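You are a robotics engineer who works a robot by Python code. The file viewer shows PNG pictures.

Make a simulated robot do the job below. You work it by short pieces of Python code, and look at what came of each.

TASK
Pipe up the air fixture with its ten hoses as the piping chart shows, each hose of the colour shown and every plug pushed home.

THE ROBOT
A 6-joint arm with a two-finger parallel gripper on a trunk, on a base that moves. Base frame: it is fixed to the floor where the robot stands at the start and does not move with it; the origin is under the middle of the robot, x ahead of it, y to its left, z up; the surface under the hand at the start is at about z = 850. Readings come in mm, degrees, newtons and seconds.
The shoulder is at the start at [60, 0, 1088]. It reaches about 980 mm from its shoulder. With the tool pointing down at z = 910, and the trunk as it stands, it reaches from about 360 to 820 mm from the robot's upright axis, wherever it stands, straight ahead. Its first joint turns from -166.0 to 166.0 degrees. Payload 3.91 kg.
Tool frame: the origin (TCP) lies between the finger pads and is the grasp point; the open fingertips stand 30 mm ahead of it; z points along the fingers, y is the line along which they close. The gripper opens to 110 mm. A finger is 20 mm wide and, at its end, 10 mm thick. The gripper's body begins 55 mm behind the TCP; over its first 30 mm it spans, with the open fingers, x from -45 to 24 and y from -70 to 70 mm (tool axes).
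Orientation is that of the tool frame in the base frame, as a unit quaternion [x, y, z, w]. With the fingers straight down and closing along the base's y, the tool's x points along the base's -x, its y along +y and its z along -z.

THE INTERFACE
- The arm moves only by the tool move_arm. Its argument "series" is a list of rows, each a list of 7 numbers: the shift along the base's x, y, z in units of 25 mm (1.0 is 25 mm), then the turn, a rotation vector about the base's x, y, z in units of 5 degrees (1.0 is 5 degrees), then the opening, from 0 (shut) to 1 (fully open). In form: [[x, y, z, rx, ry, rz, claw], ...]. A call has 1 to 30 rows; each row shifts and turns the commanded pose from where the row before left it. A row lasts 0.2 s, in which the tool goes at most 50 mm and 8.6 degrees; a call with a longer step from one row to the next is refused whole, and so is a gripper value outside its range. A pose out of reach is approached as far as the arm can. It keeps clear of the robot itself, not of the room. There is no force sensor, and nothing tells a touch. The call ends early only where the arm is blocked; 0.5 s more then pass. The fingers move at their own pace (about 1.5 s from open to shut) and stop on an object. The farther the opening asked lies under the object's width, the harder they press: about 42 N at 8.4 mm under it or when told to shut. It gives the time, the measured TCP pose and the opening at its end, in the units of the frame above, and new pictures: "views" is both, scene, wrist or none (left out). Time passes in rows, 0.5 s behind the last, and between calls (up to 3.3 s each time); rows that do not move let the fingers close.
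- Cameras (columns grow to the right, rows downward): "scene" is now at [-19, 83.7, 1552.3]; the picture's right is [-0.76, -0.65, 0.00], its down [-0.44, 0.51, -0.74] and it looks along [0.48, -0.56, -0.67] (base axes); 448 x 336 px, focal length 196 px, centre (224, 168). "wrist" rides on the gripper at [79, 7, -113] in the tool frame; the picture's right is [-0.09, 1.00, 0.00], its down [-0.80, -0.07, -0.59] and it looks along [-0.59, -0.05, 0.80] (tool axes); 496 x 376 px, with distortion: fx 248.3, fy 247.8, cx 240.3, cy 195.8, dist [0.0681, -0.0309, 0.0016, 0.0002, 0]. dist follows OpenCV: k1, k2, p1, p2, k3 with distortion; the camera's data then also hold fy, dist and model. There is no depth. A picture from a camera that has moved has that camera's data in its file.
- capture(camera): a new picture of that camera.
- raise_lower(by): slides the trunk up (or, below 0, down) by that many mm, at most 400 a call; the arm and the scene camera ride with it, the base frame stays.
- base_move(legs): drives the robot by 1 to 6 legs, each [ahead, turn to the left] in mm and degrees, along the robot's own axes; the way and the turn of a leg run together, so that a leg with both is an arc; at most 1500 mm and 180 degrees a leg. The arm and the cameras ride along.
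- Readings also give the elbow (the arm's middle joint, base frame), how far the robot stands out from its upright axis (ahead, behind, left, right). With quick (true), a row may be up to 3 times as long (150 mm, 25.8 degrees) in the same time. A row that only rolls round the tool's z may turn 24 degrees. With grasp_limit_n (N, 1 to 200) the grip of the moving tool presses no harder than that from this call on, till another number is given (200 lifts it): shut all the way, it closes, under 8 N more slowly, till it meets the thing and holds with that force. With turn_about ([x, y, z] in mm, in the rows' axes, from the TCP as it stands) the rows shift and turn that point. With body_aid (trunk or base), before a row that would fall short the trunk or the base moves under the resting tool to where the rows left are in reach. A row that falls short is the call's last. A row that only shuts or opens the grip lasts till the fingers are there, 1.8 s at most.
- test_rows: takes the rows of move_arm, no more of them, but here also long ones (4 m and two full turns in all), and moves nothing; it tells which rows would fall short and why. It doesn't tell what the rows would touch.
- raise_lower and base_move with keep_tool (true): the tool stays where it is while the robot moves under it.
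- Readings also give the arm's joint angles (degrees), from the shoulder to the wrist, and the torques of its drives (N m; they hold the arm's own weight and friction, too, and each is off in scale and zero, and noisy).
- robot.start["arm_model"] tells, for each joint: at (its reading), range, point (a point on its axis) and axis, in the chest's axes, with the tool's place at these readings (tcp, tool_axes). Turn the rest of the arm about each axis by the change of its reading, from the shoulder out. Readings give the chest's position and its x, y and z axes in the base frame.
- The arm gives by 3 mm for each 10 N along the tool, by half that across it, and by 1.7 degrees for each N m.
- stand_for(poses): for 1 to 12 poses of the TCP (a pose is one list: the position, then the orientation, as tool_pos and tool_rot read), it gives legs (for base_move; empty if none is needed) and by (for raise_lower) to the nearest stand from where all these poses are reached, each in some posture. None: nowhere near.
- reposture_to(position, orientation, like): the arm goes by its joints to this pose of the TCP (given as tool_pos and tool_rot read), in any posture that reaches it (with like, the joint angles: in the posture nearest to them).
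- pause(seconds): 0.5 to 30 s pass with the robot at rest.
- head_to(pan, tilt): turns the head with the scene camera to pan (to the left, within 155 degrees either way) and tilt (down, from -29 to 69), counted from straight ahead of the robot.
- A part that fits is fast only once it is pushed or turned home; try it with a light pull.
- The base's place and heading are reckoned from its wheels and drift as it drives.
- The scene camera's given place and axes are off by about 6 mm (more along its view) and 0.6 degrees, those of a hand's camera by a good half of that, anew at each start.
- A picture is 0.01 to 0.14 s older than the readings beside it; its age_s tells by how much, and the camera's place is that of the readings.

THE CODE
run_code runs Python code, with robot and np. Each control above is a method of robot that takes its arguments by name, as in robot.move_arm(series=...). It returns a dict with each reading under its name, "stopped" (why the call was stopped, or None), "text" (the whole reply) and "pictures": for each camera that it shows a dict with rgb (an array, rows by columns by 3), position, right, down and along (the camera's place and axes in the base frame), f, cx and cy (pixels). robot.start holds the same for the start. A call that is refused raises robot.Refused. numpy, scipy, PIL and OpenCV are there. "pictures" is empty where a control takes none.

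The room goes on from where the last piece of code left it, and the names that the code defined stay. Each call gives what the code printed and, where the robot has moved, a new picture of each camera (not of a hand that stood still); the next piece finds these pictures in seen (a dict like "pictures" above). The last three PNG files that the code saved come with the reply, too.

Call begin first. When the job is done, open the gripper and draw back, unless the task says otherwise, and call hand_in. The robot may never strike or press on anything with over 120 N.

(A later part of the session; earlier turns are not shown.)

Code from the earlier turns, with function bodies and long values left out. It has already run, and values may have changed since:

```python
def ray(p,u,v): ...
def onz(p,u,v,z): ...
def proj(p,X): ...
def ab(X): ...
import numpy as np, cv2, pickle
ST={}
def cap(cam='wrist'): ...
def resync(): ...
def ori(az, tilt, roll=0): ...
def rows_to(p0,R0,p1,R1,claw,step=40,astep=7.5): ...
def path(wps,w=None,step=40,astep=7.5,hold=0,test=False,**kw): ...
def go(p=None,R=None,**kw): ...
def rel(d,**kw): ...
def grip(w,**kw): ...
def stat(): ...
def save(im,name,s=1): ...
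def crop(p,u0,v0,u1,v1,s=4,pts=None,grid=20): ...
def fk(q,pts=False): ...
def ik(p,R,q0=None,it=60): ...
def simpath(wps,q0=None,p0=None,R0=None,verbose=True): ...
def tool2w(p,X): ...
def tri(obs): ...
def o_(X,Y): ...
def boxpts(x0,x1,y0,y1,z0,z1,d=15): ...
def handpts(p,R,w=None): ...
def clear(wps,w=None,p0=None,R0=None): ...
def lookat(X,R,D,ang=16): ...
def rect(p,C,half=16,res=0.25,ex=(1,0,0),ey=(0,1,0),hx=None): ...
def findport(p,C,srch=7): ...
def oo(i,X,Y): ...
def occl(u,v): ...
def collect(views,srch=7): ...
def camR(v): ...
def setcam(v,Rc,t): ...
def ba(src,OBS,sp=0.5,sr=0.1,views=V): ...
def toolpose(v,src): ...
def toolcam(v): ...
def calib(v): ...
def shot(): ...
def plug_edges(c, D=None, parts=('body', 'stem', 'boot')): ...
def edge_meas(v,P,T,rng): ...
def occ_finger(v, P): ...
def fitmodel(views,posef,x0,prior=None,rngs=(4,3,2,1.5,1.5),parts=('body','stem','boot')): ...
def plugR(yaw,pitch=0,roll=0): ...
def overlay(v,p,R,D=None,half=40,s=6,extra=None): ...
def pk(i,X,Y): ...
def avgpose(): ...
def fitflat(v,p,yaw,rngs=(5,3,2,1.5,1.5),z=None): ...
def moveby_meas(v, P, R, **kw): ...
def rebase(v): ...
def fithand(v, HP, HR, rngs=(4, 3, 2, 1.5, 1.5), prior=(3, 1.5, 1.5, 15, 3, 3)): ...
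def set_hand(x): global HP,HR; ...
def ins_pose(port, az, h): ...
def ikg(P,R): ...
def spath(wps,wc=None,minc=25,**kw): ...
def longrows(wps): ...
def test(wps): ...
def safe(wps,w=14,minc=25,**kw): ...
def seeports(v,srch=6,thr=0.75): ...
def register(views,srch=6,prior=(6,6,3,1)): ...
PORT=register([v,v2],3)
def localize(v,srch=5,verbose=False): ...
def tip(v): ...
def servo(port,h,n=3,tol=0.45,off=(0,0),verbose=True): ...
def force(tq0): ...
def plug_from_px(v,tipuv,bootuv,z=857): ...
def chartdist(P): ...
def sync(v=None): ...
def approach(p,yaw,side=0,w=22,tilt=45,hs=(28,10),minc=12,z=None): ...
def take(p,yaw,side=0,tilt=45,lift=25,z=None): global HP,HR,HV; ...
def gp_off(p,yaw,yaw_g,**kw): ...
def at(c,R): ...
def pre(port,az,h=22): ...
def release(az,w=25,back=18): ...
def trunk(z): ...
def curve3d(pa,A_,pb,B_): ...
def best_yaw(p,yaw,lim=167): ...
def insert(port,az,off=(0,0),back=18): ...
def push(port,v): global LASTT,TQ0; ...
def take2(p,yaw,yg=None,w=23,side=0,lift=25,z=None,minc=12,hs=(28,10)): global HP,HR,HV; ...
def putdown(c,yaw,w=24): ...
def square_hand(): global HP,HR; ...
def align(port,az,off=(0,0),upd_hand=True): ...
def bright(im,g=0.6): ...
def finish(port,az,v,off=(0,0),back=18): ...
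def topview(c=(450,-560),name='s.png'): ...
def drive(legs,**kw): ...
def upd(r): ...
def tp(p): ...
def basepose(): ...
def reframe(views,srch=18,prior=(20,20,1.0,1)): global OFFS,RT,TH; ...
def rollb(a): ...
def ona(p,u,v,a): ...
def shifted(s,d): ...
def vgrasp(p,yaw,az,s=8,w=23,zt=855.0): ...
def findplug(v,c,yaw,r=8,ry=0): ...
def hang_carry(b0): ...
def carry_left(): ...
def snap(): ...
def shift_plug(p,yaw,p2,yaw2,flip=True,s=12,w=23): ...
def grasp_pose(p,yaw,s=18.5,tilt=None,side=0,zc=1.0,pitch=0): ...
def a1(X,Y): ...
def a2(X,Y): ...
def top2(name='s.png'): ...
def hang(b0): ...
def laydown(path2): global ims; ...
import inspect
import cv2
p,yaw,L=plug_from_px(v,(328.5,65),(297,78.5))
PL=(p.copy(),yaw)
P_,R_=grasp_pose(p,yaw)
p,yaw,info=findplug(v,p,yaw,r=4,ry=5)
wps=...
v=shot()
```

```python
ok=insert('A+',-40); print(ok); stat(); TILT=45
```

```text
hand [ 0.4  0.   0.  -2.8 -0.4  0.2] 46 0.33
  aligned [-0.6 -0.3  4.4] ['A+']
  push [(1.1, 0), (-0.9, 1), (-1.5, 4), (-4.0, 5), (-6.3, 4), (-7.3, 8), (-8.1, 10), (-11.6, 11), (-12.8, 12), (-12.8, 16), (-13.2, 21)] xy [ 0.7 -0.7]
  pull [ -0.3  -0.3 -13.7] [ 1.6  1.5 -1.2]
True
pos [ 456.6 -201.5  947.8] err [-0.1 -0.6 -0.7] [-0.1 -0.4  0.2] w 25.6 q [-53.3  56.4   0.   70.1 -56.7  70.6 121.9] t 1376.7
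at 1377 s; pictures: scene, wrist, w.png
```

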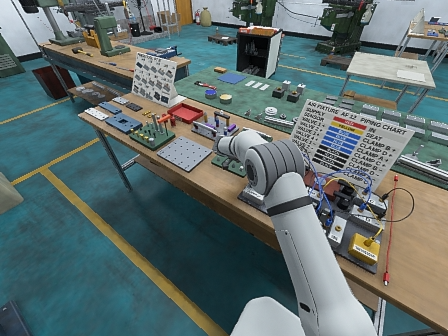

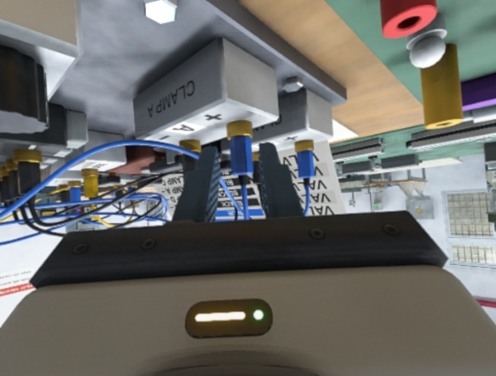

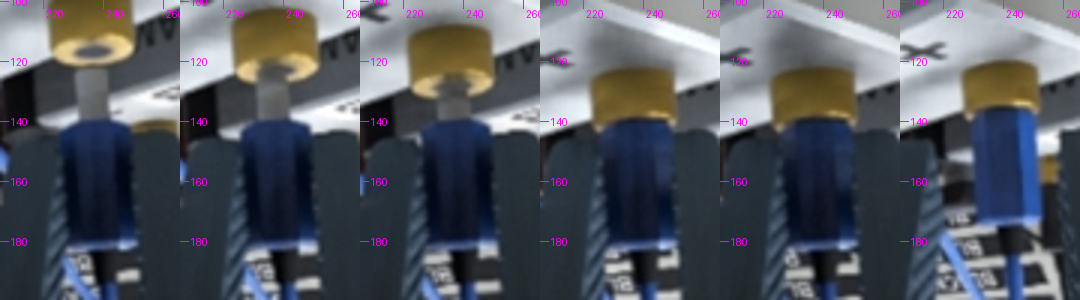

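```python
spath([([430,-180,975],None),([400,-160,1070],None),([380,-200,1190],ori(-15,10))],step=22,hold=1); grip(100); trunk(1100)
spath([([420,-400,1230],ori(0,-10))],step=25,hold=2); v0=shot()
spath([([480,-650,1230],ori(0,0))],step=28,hold=2); v1=shot()
spath([([520,-880,1150],ori(0,0))],step=28,hold=2); v2=sync()
for i,vv in enumerate((v0,v1,v2)): save(crop(vv,0,0,496,235,s=2.2,grid=40),'w%d.png'%i)
stat()
```

```text
Traceback (most recent call last):
  File "code150", line 5, in <module>
    for i,vv in enumerate((v0,v1,v2)): save(crop(vv,0,0,496,235,s=2.2,grid=40),'w%d.png'%i)
                                            ~~~~^^^^^^^^^^^^^^^^^^^^^^^^^^^^^^
TypeError: 'float' object cannot be interpreted as an integer
at 1391 s; pictures: scene, wrist
```

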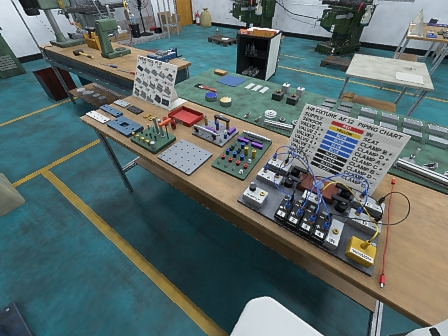

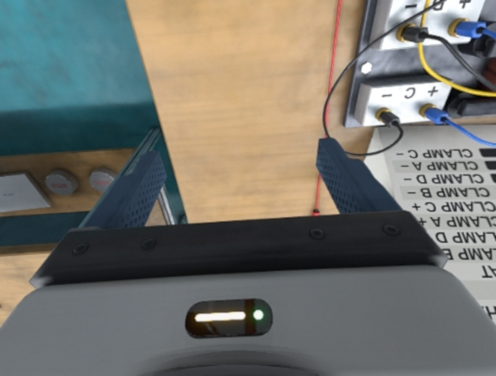

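```python
for i,vv in enumerate((v0,v1,v2)): save(crop(vv,0,0,496,235,s=2,grid=40),'w%d.png'%i)
stat()
```

```text
pos [ 519.5 -879.1 1150.2] err [-0.5  0.8 -0.5] [-0.1  0.1 -0. ] w 99.8 q [ 22.3  36.5   0.   65.4   0.   77.9 -22.1] t 1391.3
at 1391 s; pictures: w0.png, w1.png, w2.png
```

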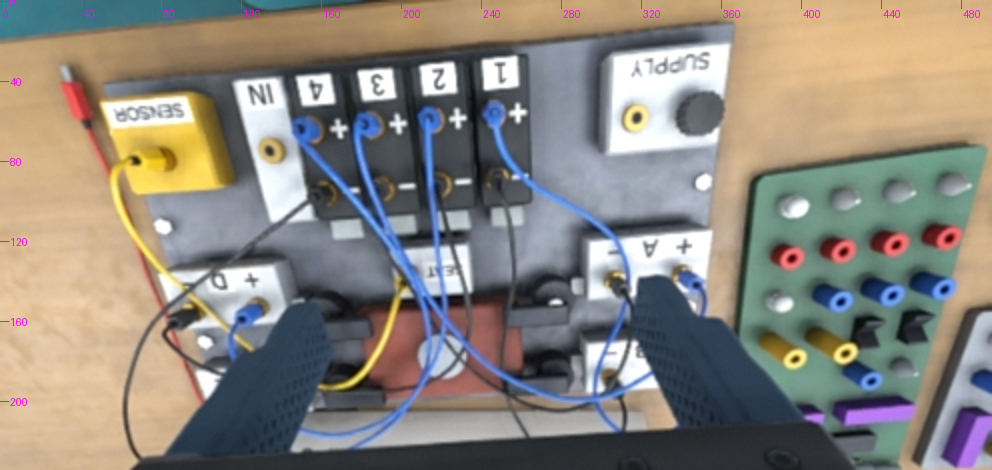

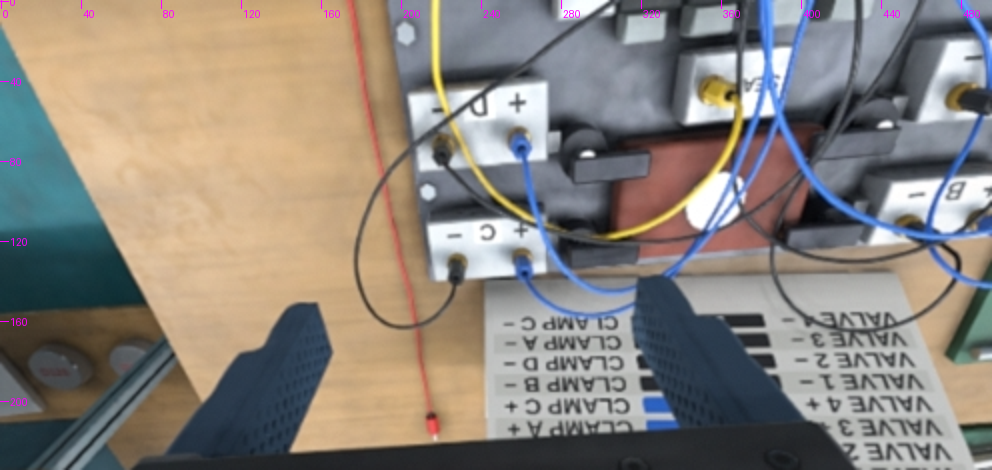

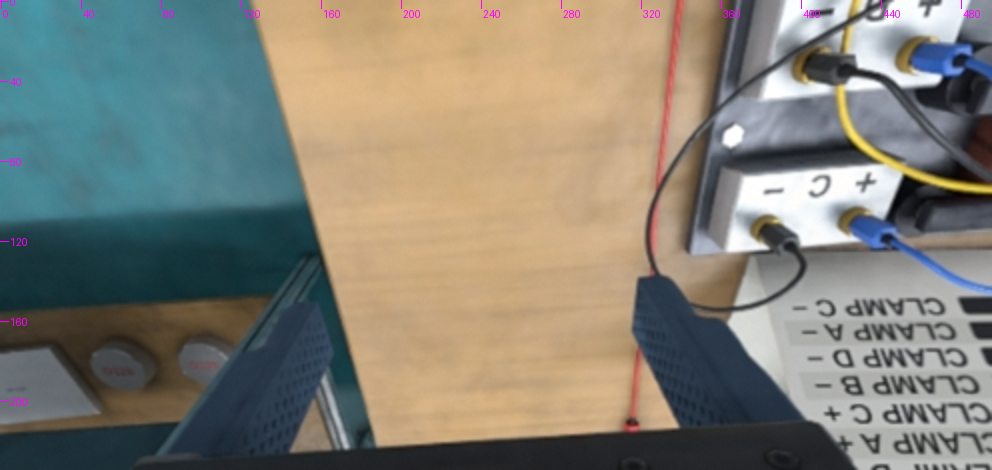

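```python
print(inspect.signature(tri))
for z in(900,920,940,960): print(z,onz(v1,178,130,z),onz(v2,324,117,z))
print(PORT['SENSOR'],PORT['IN'],PORT['4+'],PORT['SUPPLY'])
trunk(1000)
spath([([330,-800,1080],ori(0,0)),([303,-745,990],ori(0,0))],w=23,step=22,hold=2); v=sync()
p,yaw,info=findplug(v,[295,-741],180,r=6,ry=5); print(p,yaw,info['n'],info['med']); PL=(p.copy(),yaw)
save(overlay(v,p,plugR(yaw),half=80,s=5),'o.png')
```

```text
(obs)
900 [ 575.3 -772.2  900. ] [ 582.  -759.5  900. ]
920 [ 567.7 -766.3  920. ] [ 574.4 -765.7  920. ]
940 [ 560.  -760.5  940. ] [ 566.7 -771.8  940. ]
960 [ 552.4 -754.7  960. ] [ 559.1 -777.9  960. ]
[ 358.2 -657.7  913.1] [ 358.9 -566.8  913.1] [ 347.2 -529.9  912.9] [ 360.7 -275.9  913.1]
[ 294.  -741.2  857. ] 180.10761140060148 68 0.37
at 1397 s; pictures: scene, wrist, o.png
```

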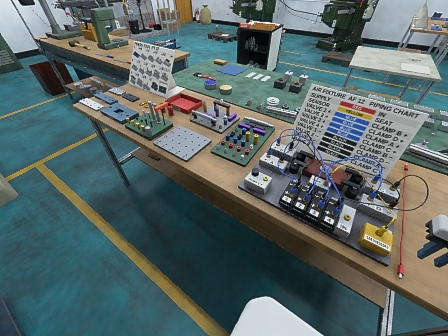

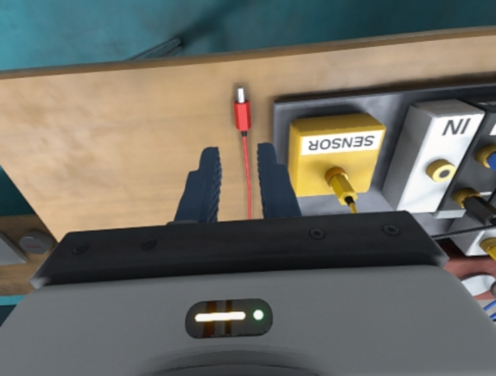

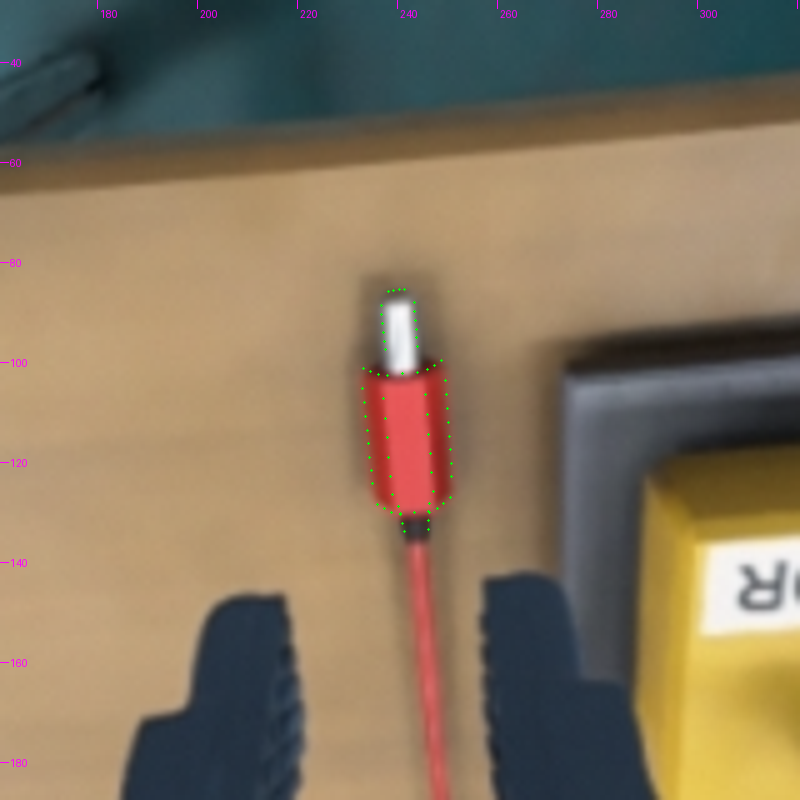

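```python
for z in(850,858,862,866): print(z,onz(v,273.5,104,z),onz(v,273,130,z), onz(v,290,125,z))
print(onz(v,302,137,903),onz(v,302,153,903))
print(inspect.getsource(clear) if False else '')
```

```text
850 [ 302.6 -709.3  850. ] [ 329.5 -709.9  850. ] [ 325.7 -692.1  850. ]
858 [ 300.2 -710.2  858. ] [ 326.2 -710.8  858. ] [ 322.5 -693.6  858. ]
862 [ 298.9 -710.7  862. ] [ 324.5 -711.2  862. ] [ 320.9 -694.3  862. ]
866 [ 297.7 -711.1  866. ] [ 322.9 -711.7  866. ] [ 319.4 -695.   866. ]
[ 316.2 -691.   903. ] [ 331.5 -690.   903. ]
at 1397 s; pictures: none, as the robot has not moved
```

```python
p,yaw=PL; R=ori(0,10); c=np.r_[(p-plugR(yaw)[:,0]*10)[:2],854.5]; P_=c-30*R[:,2]
spath([(P_+[0,0,60],R),(P_+[0,0,22],R)],w=22,step=12,hold=2); v=sync()
p2,y2,info=fitflat(v,p,yaw,(4,3,2,1.5)); print('refit',p2-p,round(y2-yaw,1),info['n'],info['med'])
assert np.linalg.norm(p2-p)<4
p,yaw=p2,y2; c=np.r_[(p-plugR(yaw)[:,0]*10)[:2],854.5]; P_=c-30*R[:,2]; tq0=ST['tq'].copy(); go(P_,R,step=6,hold=2); v=shot(); print('at',v['tpos']-P_,force(tq0))
grip(0); upd(robot.pause(seconds=0.5)); stat()
```

```text
refit [0.3 0.1 0. ] -0.8 61 0.21
at [-0.8 -0.2 -0.7] [ 0.2 -0.3 -0.7]
pos [ 299.3 -740.5  882.5] err [ 0.2  0.7 -1.5] [ 0.1 -0.4 -0.3] w 14.6 q [ 17.2  12.9   0.  136.3   8.5  21.2 -24.6] t 1401.4
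at 1401 s; pictures: scene, wrist
```

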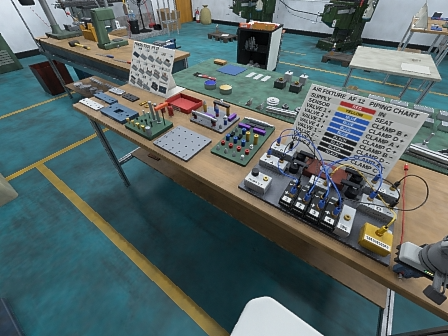

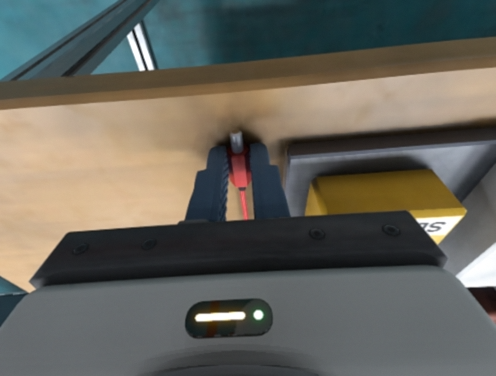

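```python
z0=ST['cpos'][2]
def pl(pf,yw,dz):
    R=ori(yw-180,10); c=np.r_[pf[0],pf[1],0]-plugR(yw)[:,0]*10; c[2]=854.5+dz; return (c-30*R[:,2],R)
wps=[(ST['cpos']+[0,0,8],None,5),pl((300,-830),190,8)+(10,),pl((325,-915),199,8)+(10,),pl((325,-915),199,0)+(4,)]
simpath(wps); spath(wps,astep=4,hold=1); grip(26); rel([0,0,25],step=10,hold=1); v=sync()
p,yaw,info=findplug(v,[325,-915],199,r=5,ry=10); print(p,yaw,info['n'],info['med']); PL=(p.copy(),yaw)
P_,R_=grasp_pose(p,yaw); wps=[(ST['cpos']+[0,0,50],None),(P_+[0,0,90],R_),(P_+[0,0,50],R_)]; simpath(wps); spath(wps,w=23,hold=2); v=sync()
p,yaw,info=findplug(v,p,yaw,r=3,ry=5); print(p,yaw,info['n'],info['med']); PL=(p.copy(),yaw)
save(overlay(v,p,plugR(yaw),half=50,s=5),'o.png')
```

```text
wp [ 299.1 -741.2  892. ] q [ 17.   11.9   0.  135.8   7.5  22.9 -23.7] margin 11 err 0.2 jump 2
  wp [ 304.7 -829.2  892. ] q [ 30.   16.6   0.  128.5  13.8  27.9 -51.9] margin 11 err 0.2 jump 10
  wp [ 329.5 -913.4  892. ] q [ 38.   24.1   0.  115.8  14.5  35.5 -68.5] margin 11 err 0.2 jump 10
  wp [ 329.5 -913.4  884. ] q [ 38.   24.9   0.  116.1  14.9  34.4 -69. ] margin 11 err 0.2 jump 10
[ 324.6 -914.2  857. ] 198.5017153540353 66 0.2
  wp [ 329.3 -913.9  958.7] q [ 38.2  18.1   0.  112.4  12.3  45.  -65.4] margin 33 err 0.0 jump 3
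  wp [ 355.6 -903.8  969.3] q [ 21.2  38.5   0.   86.  -26.9  92.7 -31.9] margin 22 err 0.0 jump 7
  wp [ 355.6 -903.8  929.3] q [ 21.2  41.5   0.   87.4 -26.9  88.7 -29.8] margin 22 err 0.0 jump 7
[ 325.9 -913.   857. ] 198.52842436613108 69 0.13
at 1411 s; pictures: scene, wrist, o.png
```

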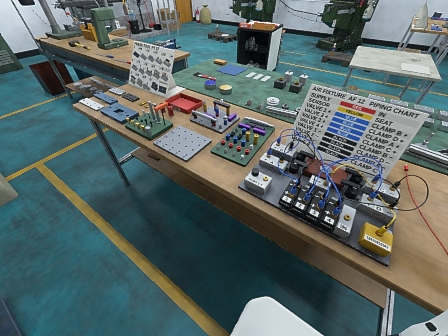

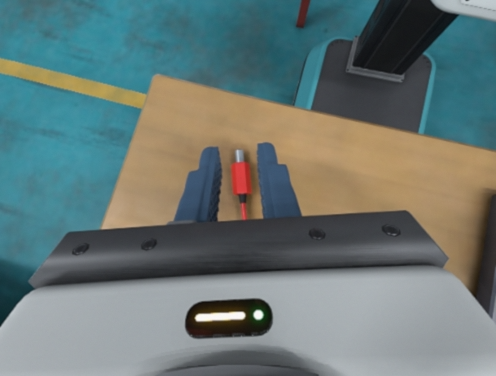

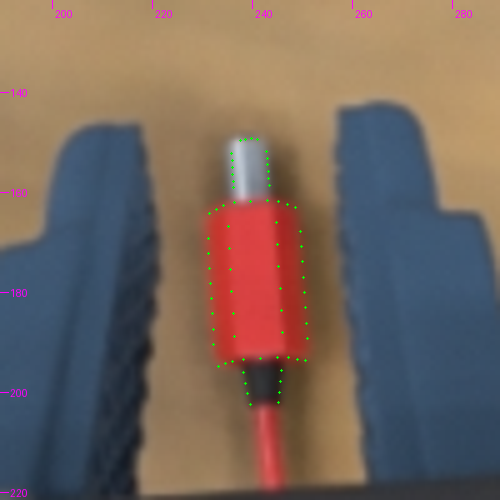

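```python
upd(robot.head_to(pan=-15,tilt=45)); s=cap('scene'); save(cv2.resize(bright(s['rgb'],.8),None,fx=2.4,fy=2.4,interpolation=cv2.INTER_CUBIC),'s.png')
take2(PL[0],PL[1],w=23); stat()
```

```text
h 28 d [-0.1 -0.5  0. ] 0.2 62 0.23
  h 10 d [-0.8  0.   0. ] 0.5 68 0.17
  touch [(1.6, 0.3), (0.6, 0.4), (0.5, 0.1), (0.0, 3.5)] closed -0.2 3.8 HP [ 8.4  0.  38.9] 65 0.15
  w 14.4 inhand [ 0.4 -0.2  0.  -1.  -0.3 -0.6] 50 0.2
  w 14.4 lifted [ 0.  -0.4 -0.1 -0.3 -0.3 -0.8] 50 0.29 HP [ 8.7 -0.1 39.2]
pos [ 356.7 -903.2  900.3] err [ 0.9 -0.5 -1.6] [-0.3 -0.2 -0. ] w 14.4 q [ 21.   43.7   0.   88.2 -27.4  85.8 -28.5] t 1419.7
at 1420 s; pictures: scene, wrist, s.png, w.png
```

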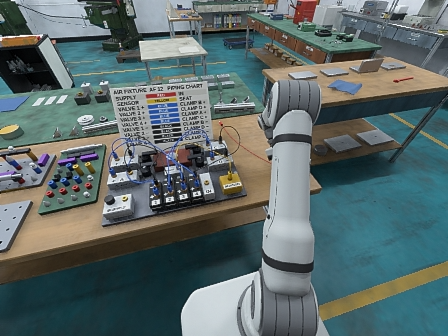

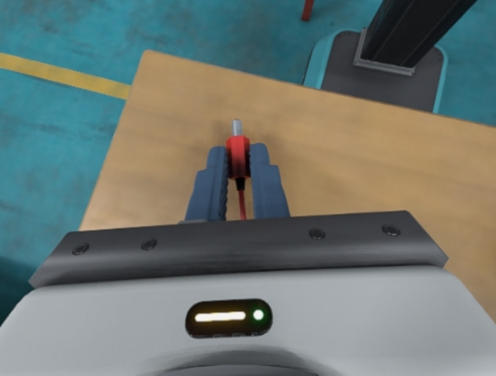

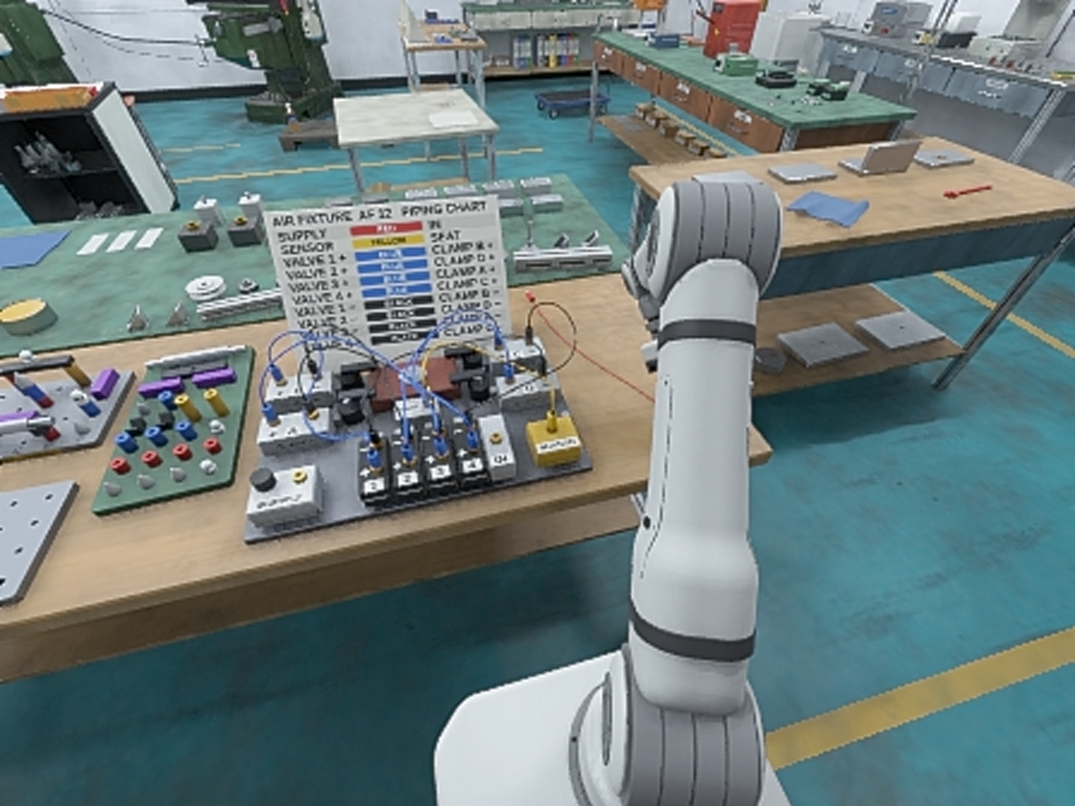

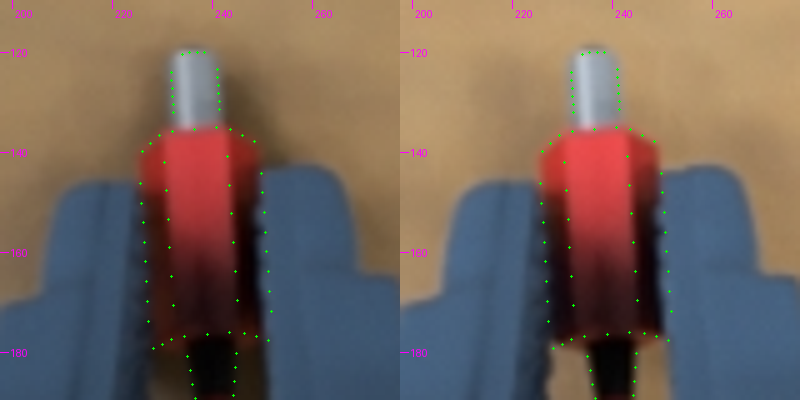

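```python
for uv in[(221,124),(226,130),(239,144),(255,156),(272,166)]: print(onz(s,*uv,853))
def sn():
    s=cap('scene'); return cv2.resize(bright(s['rgb'][70:230,190:340],.8),None,fx=3,fy=3,interpolation=cv2.INTER_CUBIC)
ims=[]
spath([at([330,-935,960],ori(15,-30)),at([360,-955,1080],ori(10,-10))],step=18,astep=5); trunk(1180); ims.append(sn())
spath([at([400,-960,1200],ori(10,5))],step=12,astep=4,hold=2); ims.append(sn())
spath([at([410,-955,1290],ori(10,10))],step=10,astep=4,hold=3); ims.append(sn())
save(np.hstack(ims),'s.png'); stat()
```

```text
[ 806.5 -743.7  853. ]
[ 741.9 -755.1  853. ]
[ 606.9 -785.   853. ]
[ 501.5 -829.   853. ]
[ 419.4 -877.2  853. ]
pos [ 410.3 -957.7 1330.2] err [-1.4 -3.1  0.1] [-0.1 -0.1 -0.2] w 14.4 q [ 36.   21.1   0.   75.4   7.2  76.4 -47. ] t 1431.9
at 1432 s; pictures: scene, wrist, s.png
```

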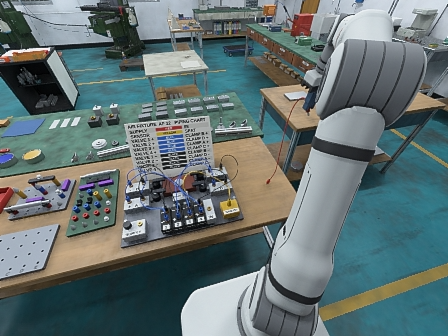

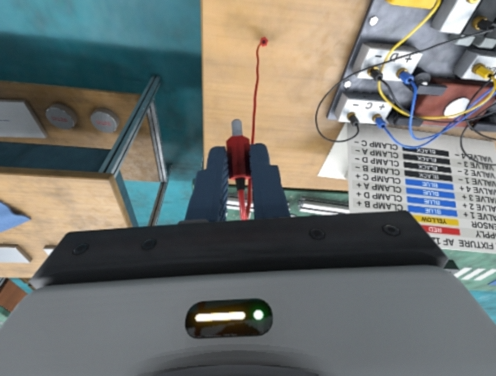

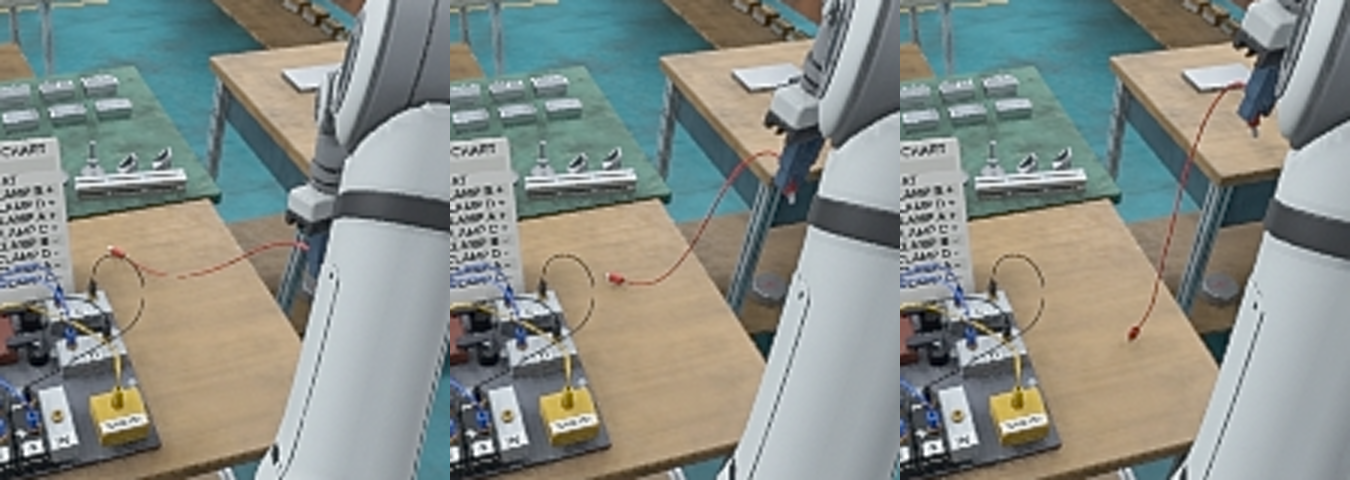

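```python
v=shot(); print(onz(v,264,41,852))
ims=[]
spath([at([370,-950,1320],ori(10,15)),at([335,-950,1320],ori(10,20))],step=8,astep=3,hold=8); ims.append(sn()); v=shot(); save(crop(v,120,0,360,200,s=4,grid=40),'w.png')
save(np.hstack(ims),'s.png'); stat()
```

```text
[ 466.1 -895.6  852. ]
pos [ 330.2 -949.7 1359. ] err [ 0.4  1.1 -0.8] [ 0.   0.3 -0.2] w 14.4 q [ 44.3   8.    0.   90.3  16.8  70.6 -58. ] t 1437.4
at 1438 s; pictures: scene, wrist, w.png, s.png
```

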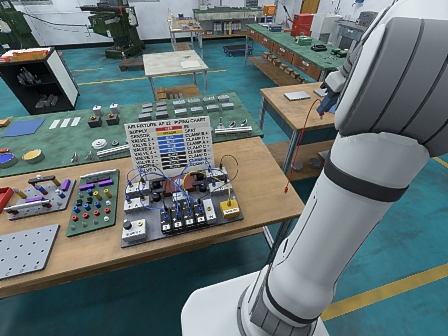

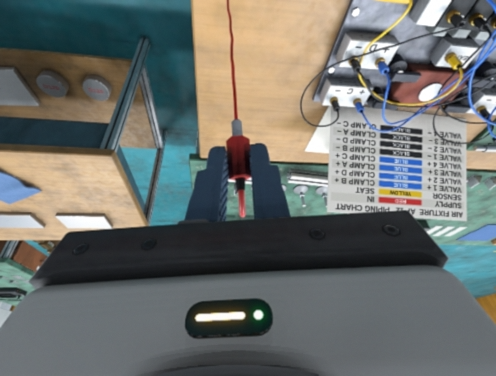

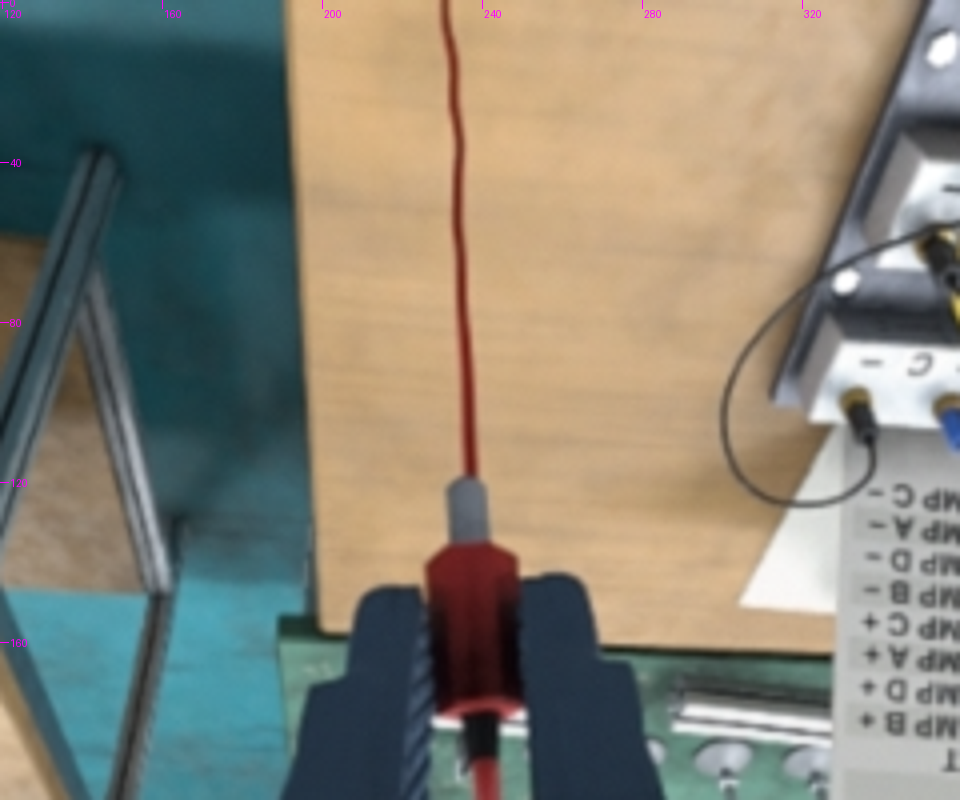

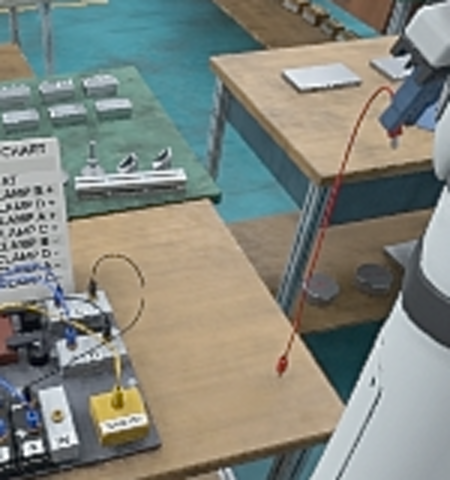

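```python
ims=[]
spath([at([345,-925,1292],ori(10,20)),at([350,-850,1268],ori(10,20))],step=8,astep=3,hold=2); ims.append(sn())
spath([at([355,-750,1228],ori(10,20))],step=9,astep=3,hold=2); ims.append(sn())
spath([at([360,-660,1165],ori(10,20))],step=9,astep=3,hold=2); ims.append(sn())
save(np.hstack(ims),'s.png'); stat()
```

```text
pos [ 353.9 -662.5 1203.8] err [-0.9 -1.7 -1. ] [ 0.1  0.2 -0.3] w 14.4 q [  5.7  -0.8   0.  125.4   8.7  36.6 -21.5] t 1451.0
at 1451 s; pictures: scene, wrist, s.png
```

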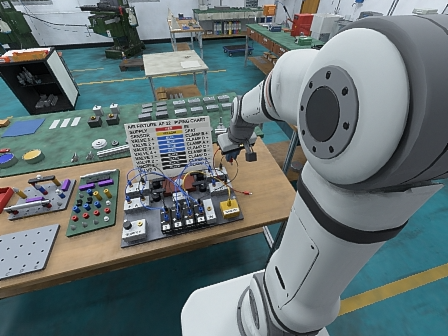

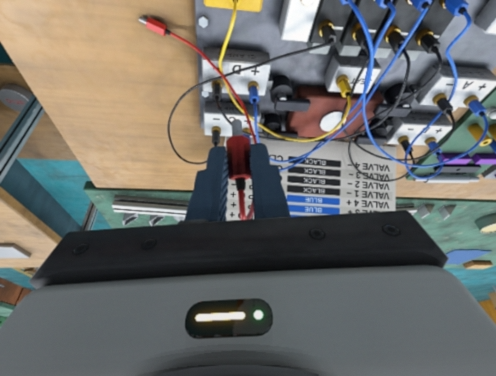

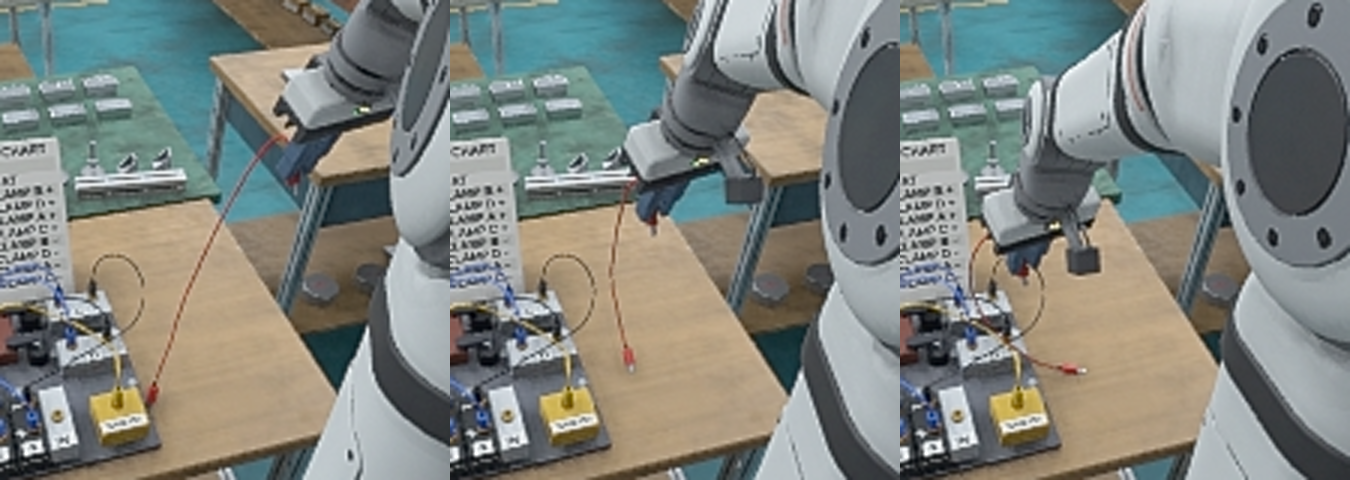

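```python
spath([at([355,-720,1240],ori(10,15)),at([350,-790,1330],ori(10,10)),at([350,-860,1345],ori(10,5)),at([350,-930,1345],ori(10,0)),at([350,-945,1345],ori(10,0))],step=7,astep=3,hold=5); upd(robot.pause(seconds=5))
v=shot(); s=cap('scene'); save(crop(v,120,0,360,200,s=4,grid=20),'w.png'); save(crop(s,230,90,330,230,s=6,grid=20),'s.png'); stat()
```

```text
pos [ 357.3 -943.9 1383.9] err [-1.3 -0.5 -0.3] [-0.4  0.   0. ] w 14.4 q [ 35.4  17.4   0.   71.9  -0.3  90.4 -45.5] t 1468.7
at 1469 s; pictures: scene, wrist, w.png, s.png
```

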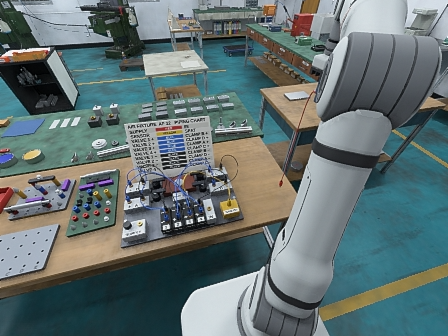

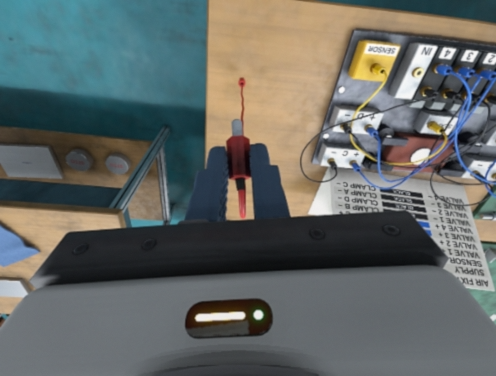

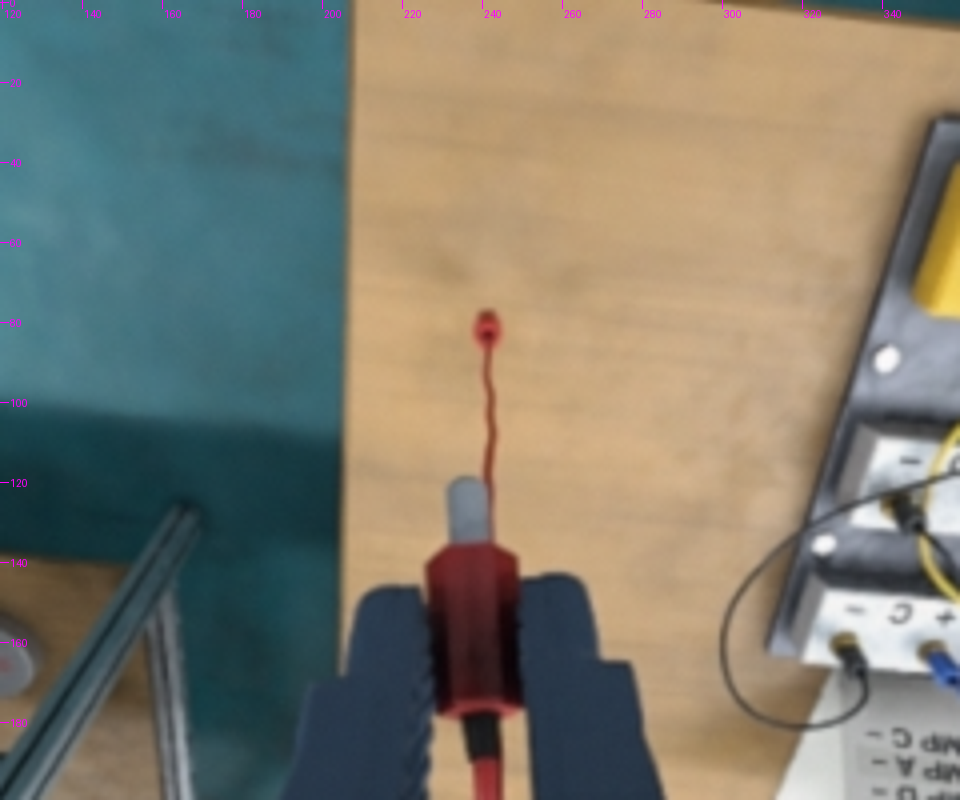

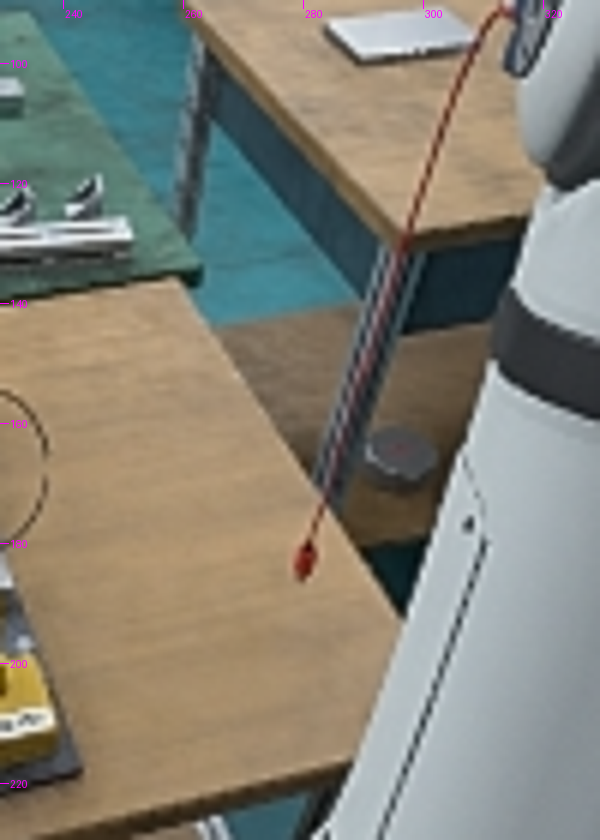

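```python
print(tri([(v,241.2,81),(s,280.3,183)]))
```

```text
(array([ 406.7, -937.9,  907.5]), [0.0, 0.0])
at 1469 s; pictures: none, as the robot has not moved
```

```python
ims=[]
spath([at([352,-938,1305],ori(10,0)),at([355,-915,1255],ori(10,0))],step=12,astep=3,hold=1); ims.append(sn())
spath([at([355,-860,1200],ori(10,5))],step=12,astep=3,hold=1); ims.append(sn())
spath([at([358,-770,1150],ori(10,10))],step=10,astep=3,hold=2); ims.append(sn())
save(np.hstack(ims),'s.png'); stat()
```

```text
pos [ 358.5 -769.5 1190.8] err [-1.2  0.1  0.7] [ 0.   0.2 -0.1] w 14.4 q [ 19.2   7.7   0.  116.3   6.6  47.6 -33.2] t 1476.2
at 1476 s; pictures: scene, wrist, s.png
```

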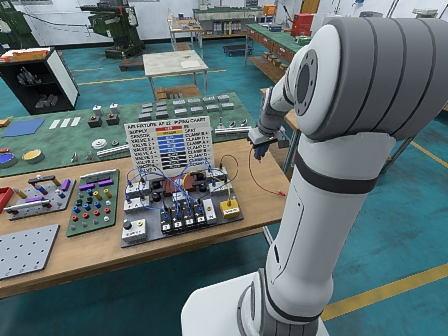

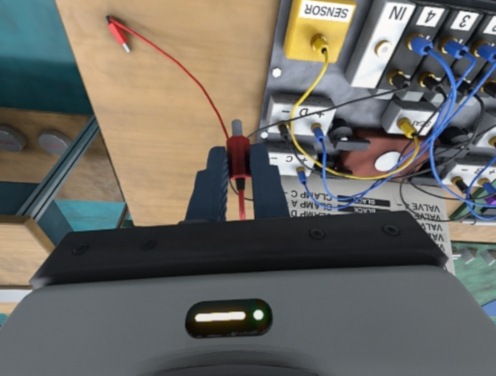

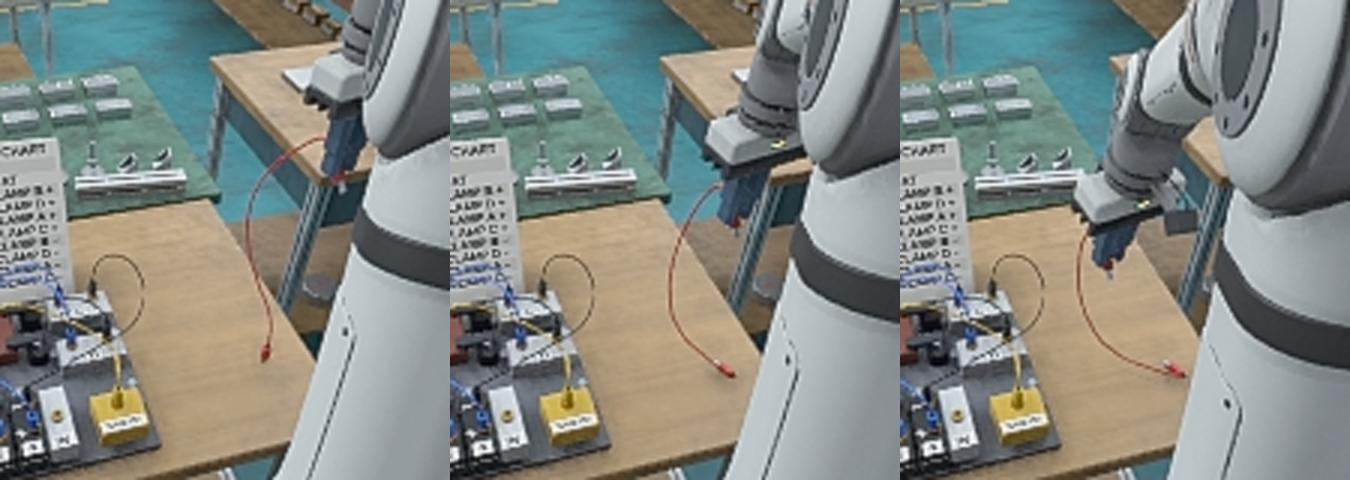

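```python
v=shot(); print(onz(v,107,17,857),onz(v,129,52,857))
ims=[]
spath([at([358,-680,1115],ori(10,15))],step=9,astep=3,hold=2); ims.append(sn()); va=shot()
trunk(900)
wps=[at([358,-600,1075],ori(10,25))]; simpath(wps)
spath(wps,step=9,astep=3,hold=2); ims.append(sn())
save(np.hstack(ims),'s.png'); stat(); save(crop(va,0,0,496,235,s=2,grid=40),'w.png')
```

```text
[ 366.9 -950.2  857. ] [ 409.2 -930.2  857. ]
  wp [ 349.4 -601.4 1114.2] q [ -3.8 -10.4   0.  106.6   3.1  59.   -7.3] margin 40 err 0.0 jump 6
pos [ 348.3 -601.8 1113.8] err [-1.2 -0.4 -0.4] [ 0.3 -0.1 -0.2] w 14.4 q [ -3.5 -10.9   0.  107.1   3.4  58.7  -7.5] t 1486.7
at 1487 s; pictures: scene, wrist, s.png, w.png
```

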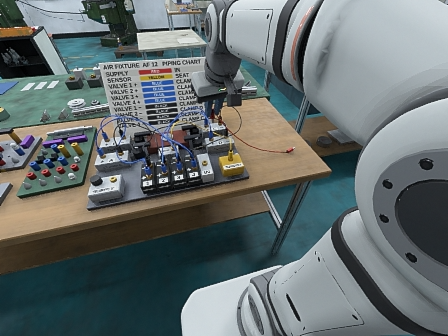

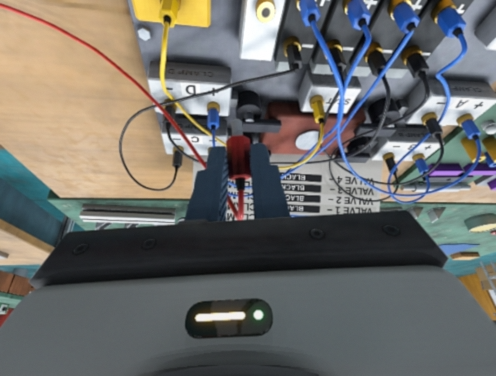

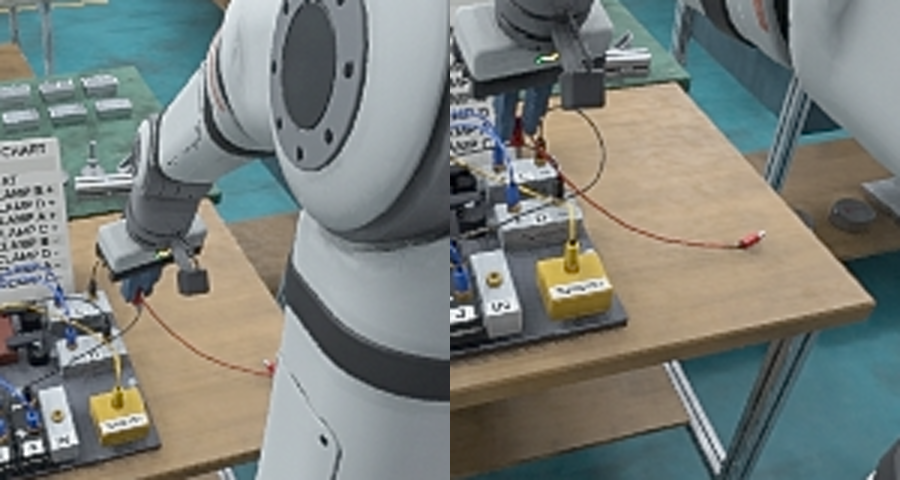

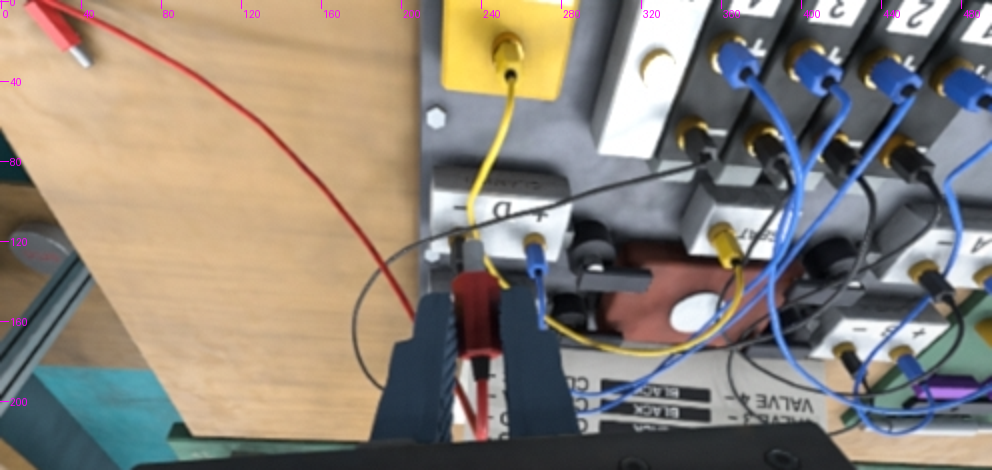

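```python
trunk(865)
for az in(0,8,15):
    print(az); P0,R0=pre('IN',az,-14); d=R0[:,2].copy(); d[2]=0; d/=np.linalg.norm(d)
    simpath([at([365,-575,1020],ori(az,38)),pre('IN',az,45),pre('IN',az,20),(P0,R0),(P0-d*14+[0,0,10],R0),(P0-d*22+[0,0,35],R0@np.eye(3))])
```

```text
0
  wp [ 347.7 -574.9 1056.2] q [-11.9 -15.6   0.  118.  -11.2  40.7  18. ] margin 29 err 0.1 jump 11
  wp [ 337.5 -566.7 1004.4] q [-14.8 -17.4   0.  130.  -24.6  25.6  33. ] margin 17 err 0.1 jump 11
  wp [ 337.5 -566.7  979.4] q [-14.8 -16.    0.  133.1 -29.1  21.7  38. ] margin 14 err 0.1 jump 11
  wp [ 337.5 -566.7  945.4] q [-14.8 -13.6   0.  136.9 -39.2  16.5  48.6] margin 10 err 0.1 jump 11
  wp [ 323.5 -566.7  955.4] q [-15.6 -16.5   0.  137.5 -36.   18.8  45.8] margin 10 err 0.1 jump 11
  wp [ 315.5 -566.7  980.4] q [-16.1 -19.4   0.  135.5 -29.7  23.1  39.3] margin 10 err 0.1 jump 11
8
  wp [ 347.9 -577.3 1056.2] q [ -8.1 -15.9   0.  118.2  -0.1  39.7   0.1] margin 29 err 0.0 jump 8
  wp [ 337.7 -569.7 1004.4] q [-10.  -17.9   0.  130.4  -3.6  22.8   4.7] margin 17 err 0.0 jump 9
  wp [ 337.7 -569.7  979.4] q [-10.  -16.5   0.  133.5  -4.4  18.4   5.6] margin 14 err 0.0 jump 9
  wp [ 337.7 -569.7  945.4] q [-10.  -14.1   0.  137.3  -6.6  12.2   7.8] margin 10 err 0.0 jump 9
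  wp [ 323.8 -571.7  955.4] q [-10.1 -17.1   0.  138.   -5.8  14.5   7.1] margin 9 err 0.0 jump 9
  wp [ 315.9 -572.8  980.4] q [-10.2 -20.1   0.  136.   -4.5  19.5   5.8] margin 9 err 0.0 jump 9
15
  wp [ 348.3 -579.4 1056.2] q [ -4.7 -15.7   0.  118.    9.8  40.5 -15.6] margin 29 err 0.0 jump 8
  wp [ 338.2 -572.3 1004.4] q [ -5.7 -17.7   0.  130.3  16.3  23.9 -21.6] margin 17 err 0.0 jump 8
  wp [ 338.2 -572.3  979.4] q [ -5.7 -16.3   0.  133.3  19.7  19.7 -25.3] margin 14 err 0.0 jump 8
  wp [ 338.2 -572.3  945.4] q [ -5.7 -13.9   0.  137.1  28.   14.  -34. ] margin 10 err 0.0 jump 8
  wp [ 324.7 -575.9  955.4] q [ -5.2 -16.9   0.  137.8  25.3  16.3 -31.5] margin 9 err 0.0 jump 8
  wp [ 316.9 -578.   980.4] q [ -4.9 -19.9   0.  135.8  20.2  21.  -26.2] margin 9 err 0.0 jump 8
at 1488 s; pictures: scene, wrist
```

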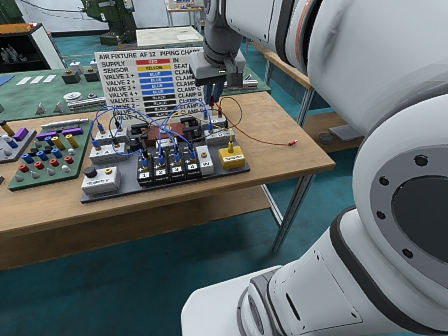

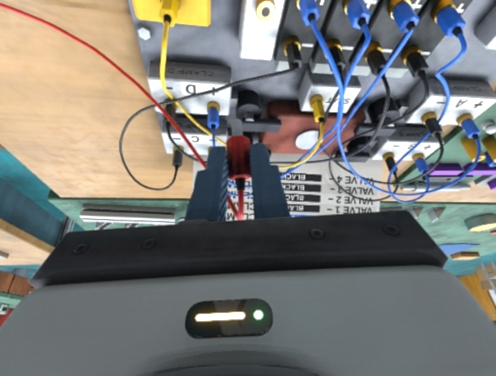

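```python
wps=[at([368,-578,1020],ori(12,36)),pre('IN',12,40)]
spath(wps,step=9,astep=3,hold=3); v=shot(); stat(); save(sn(),'s.png')
save(cv2.resize(bright(v['rgb'][:230],.8),None,fx=2.2,fy=2.2,interpolation=cv2.INTER_CUBIC),'w.png')
```

```text
pos [ 338.5 -570.6  998.5] err [ 0.5  0.6 -0.9] [-0.   0.3 -0.1] w 14.4 q [ -7.9 -17.4   0.  131.    7.4  22.2  -9.7] t 1491.4
at 1491 s; pictures: scene, wrist, s.png, w.png
```

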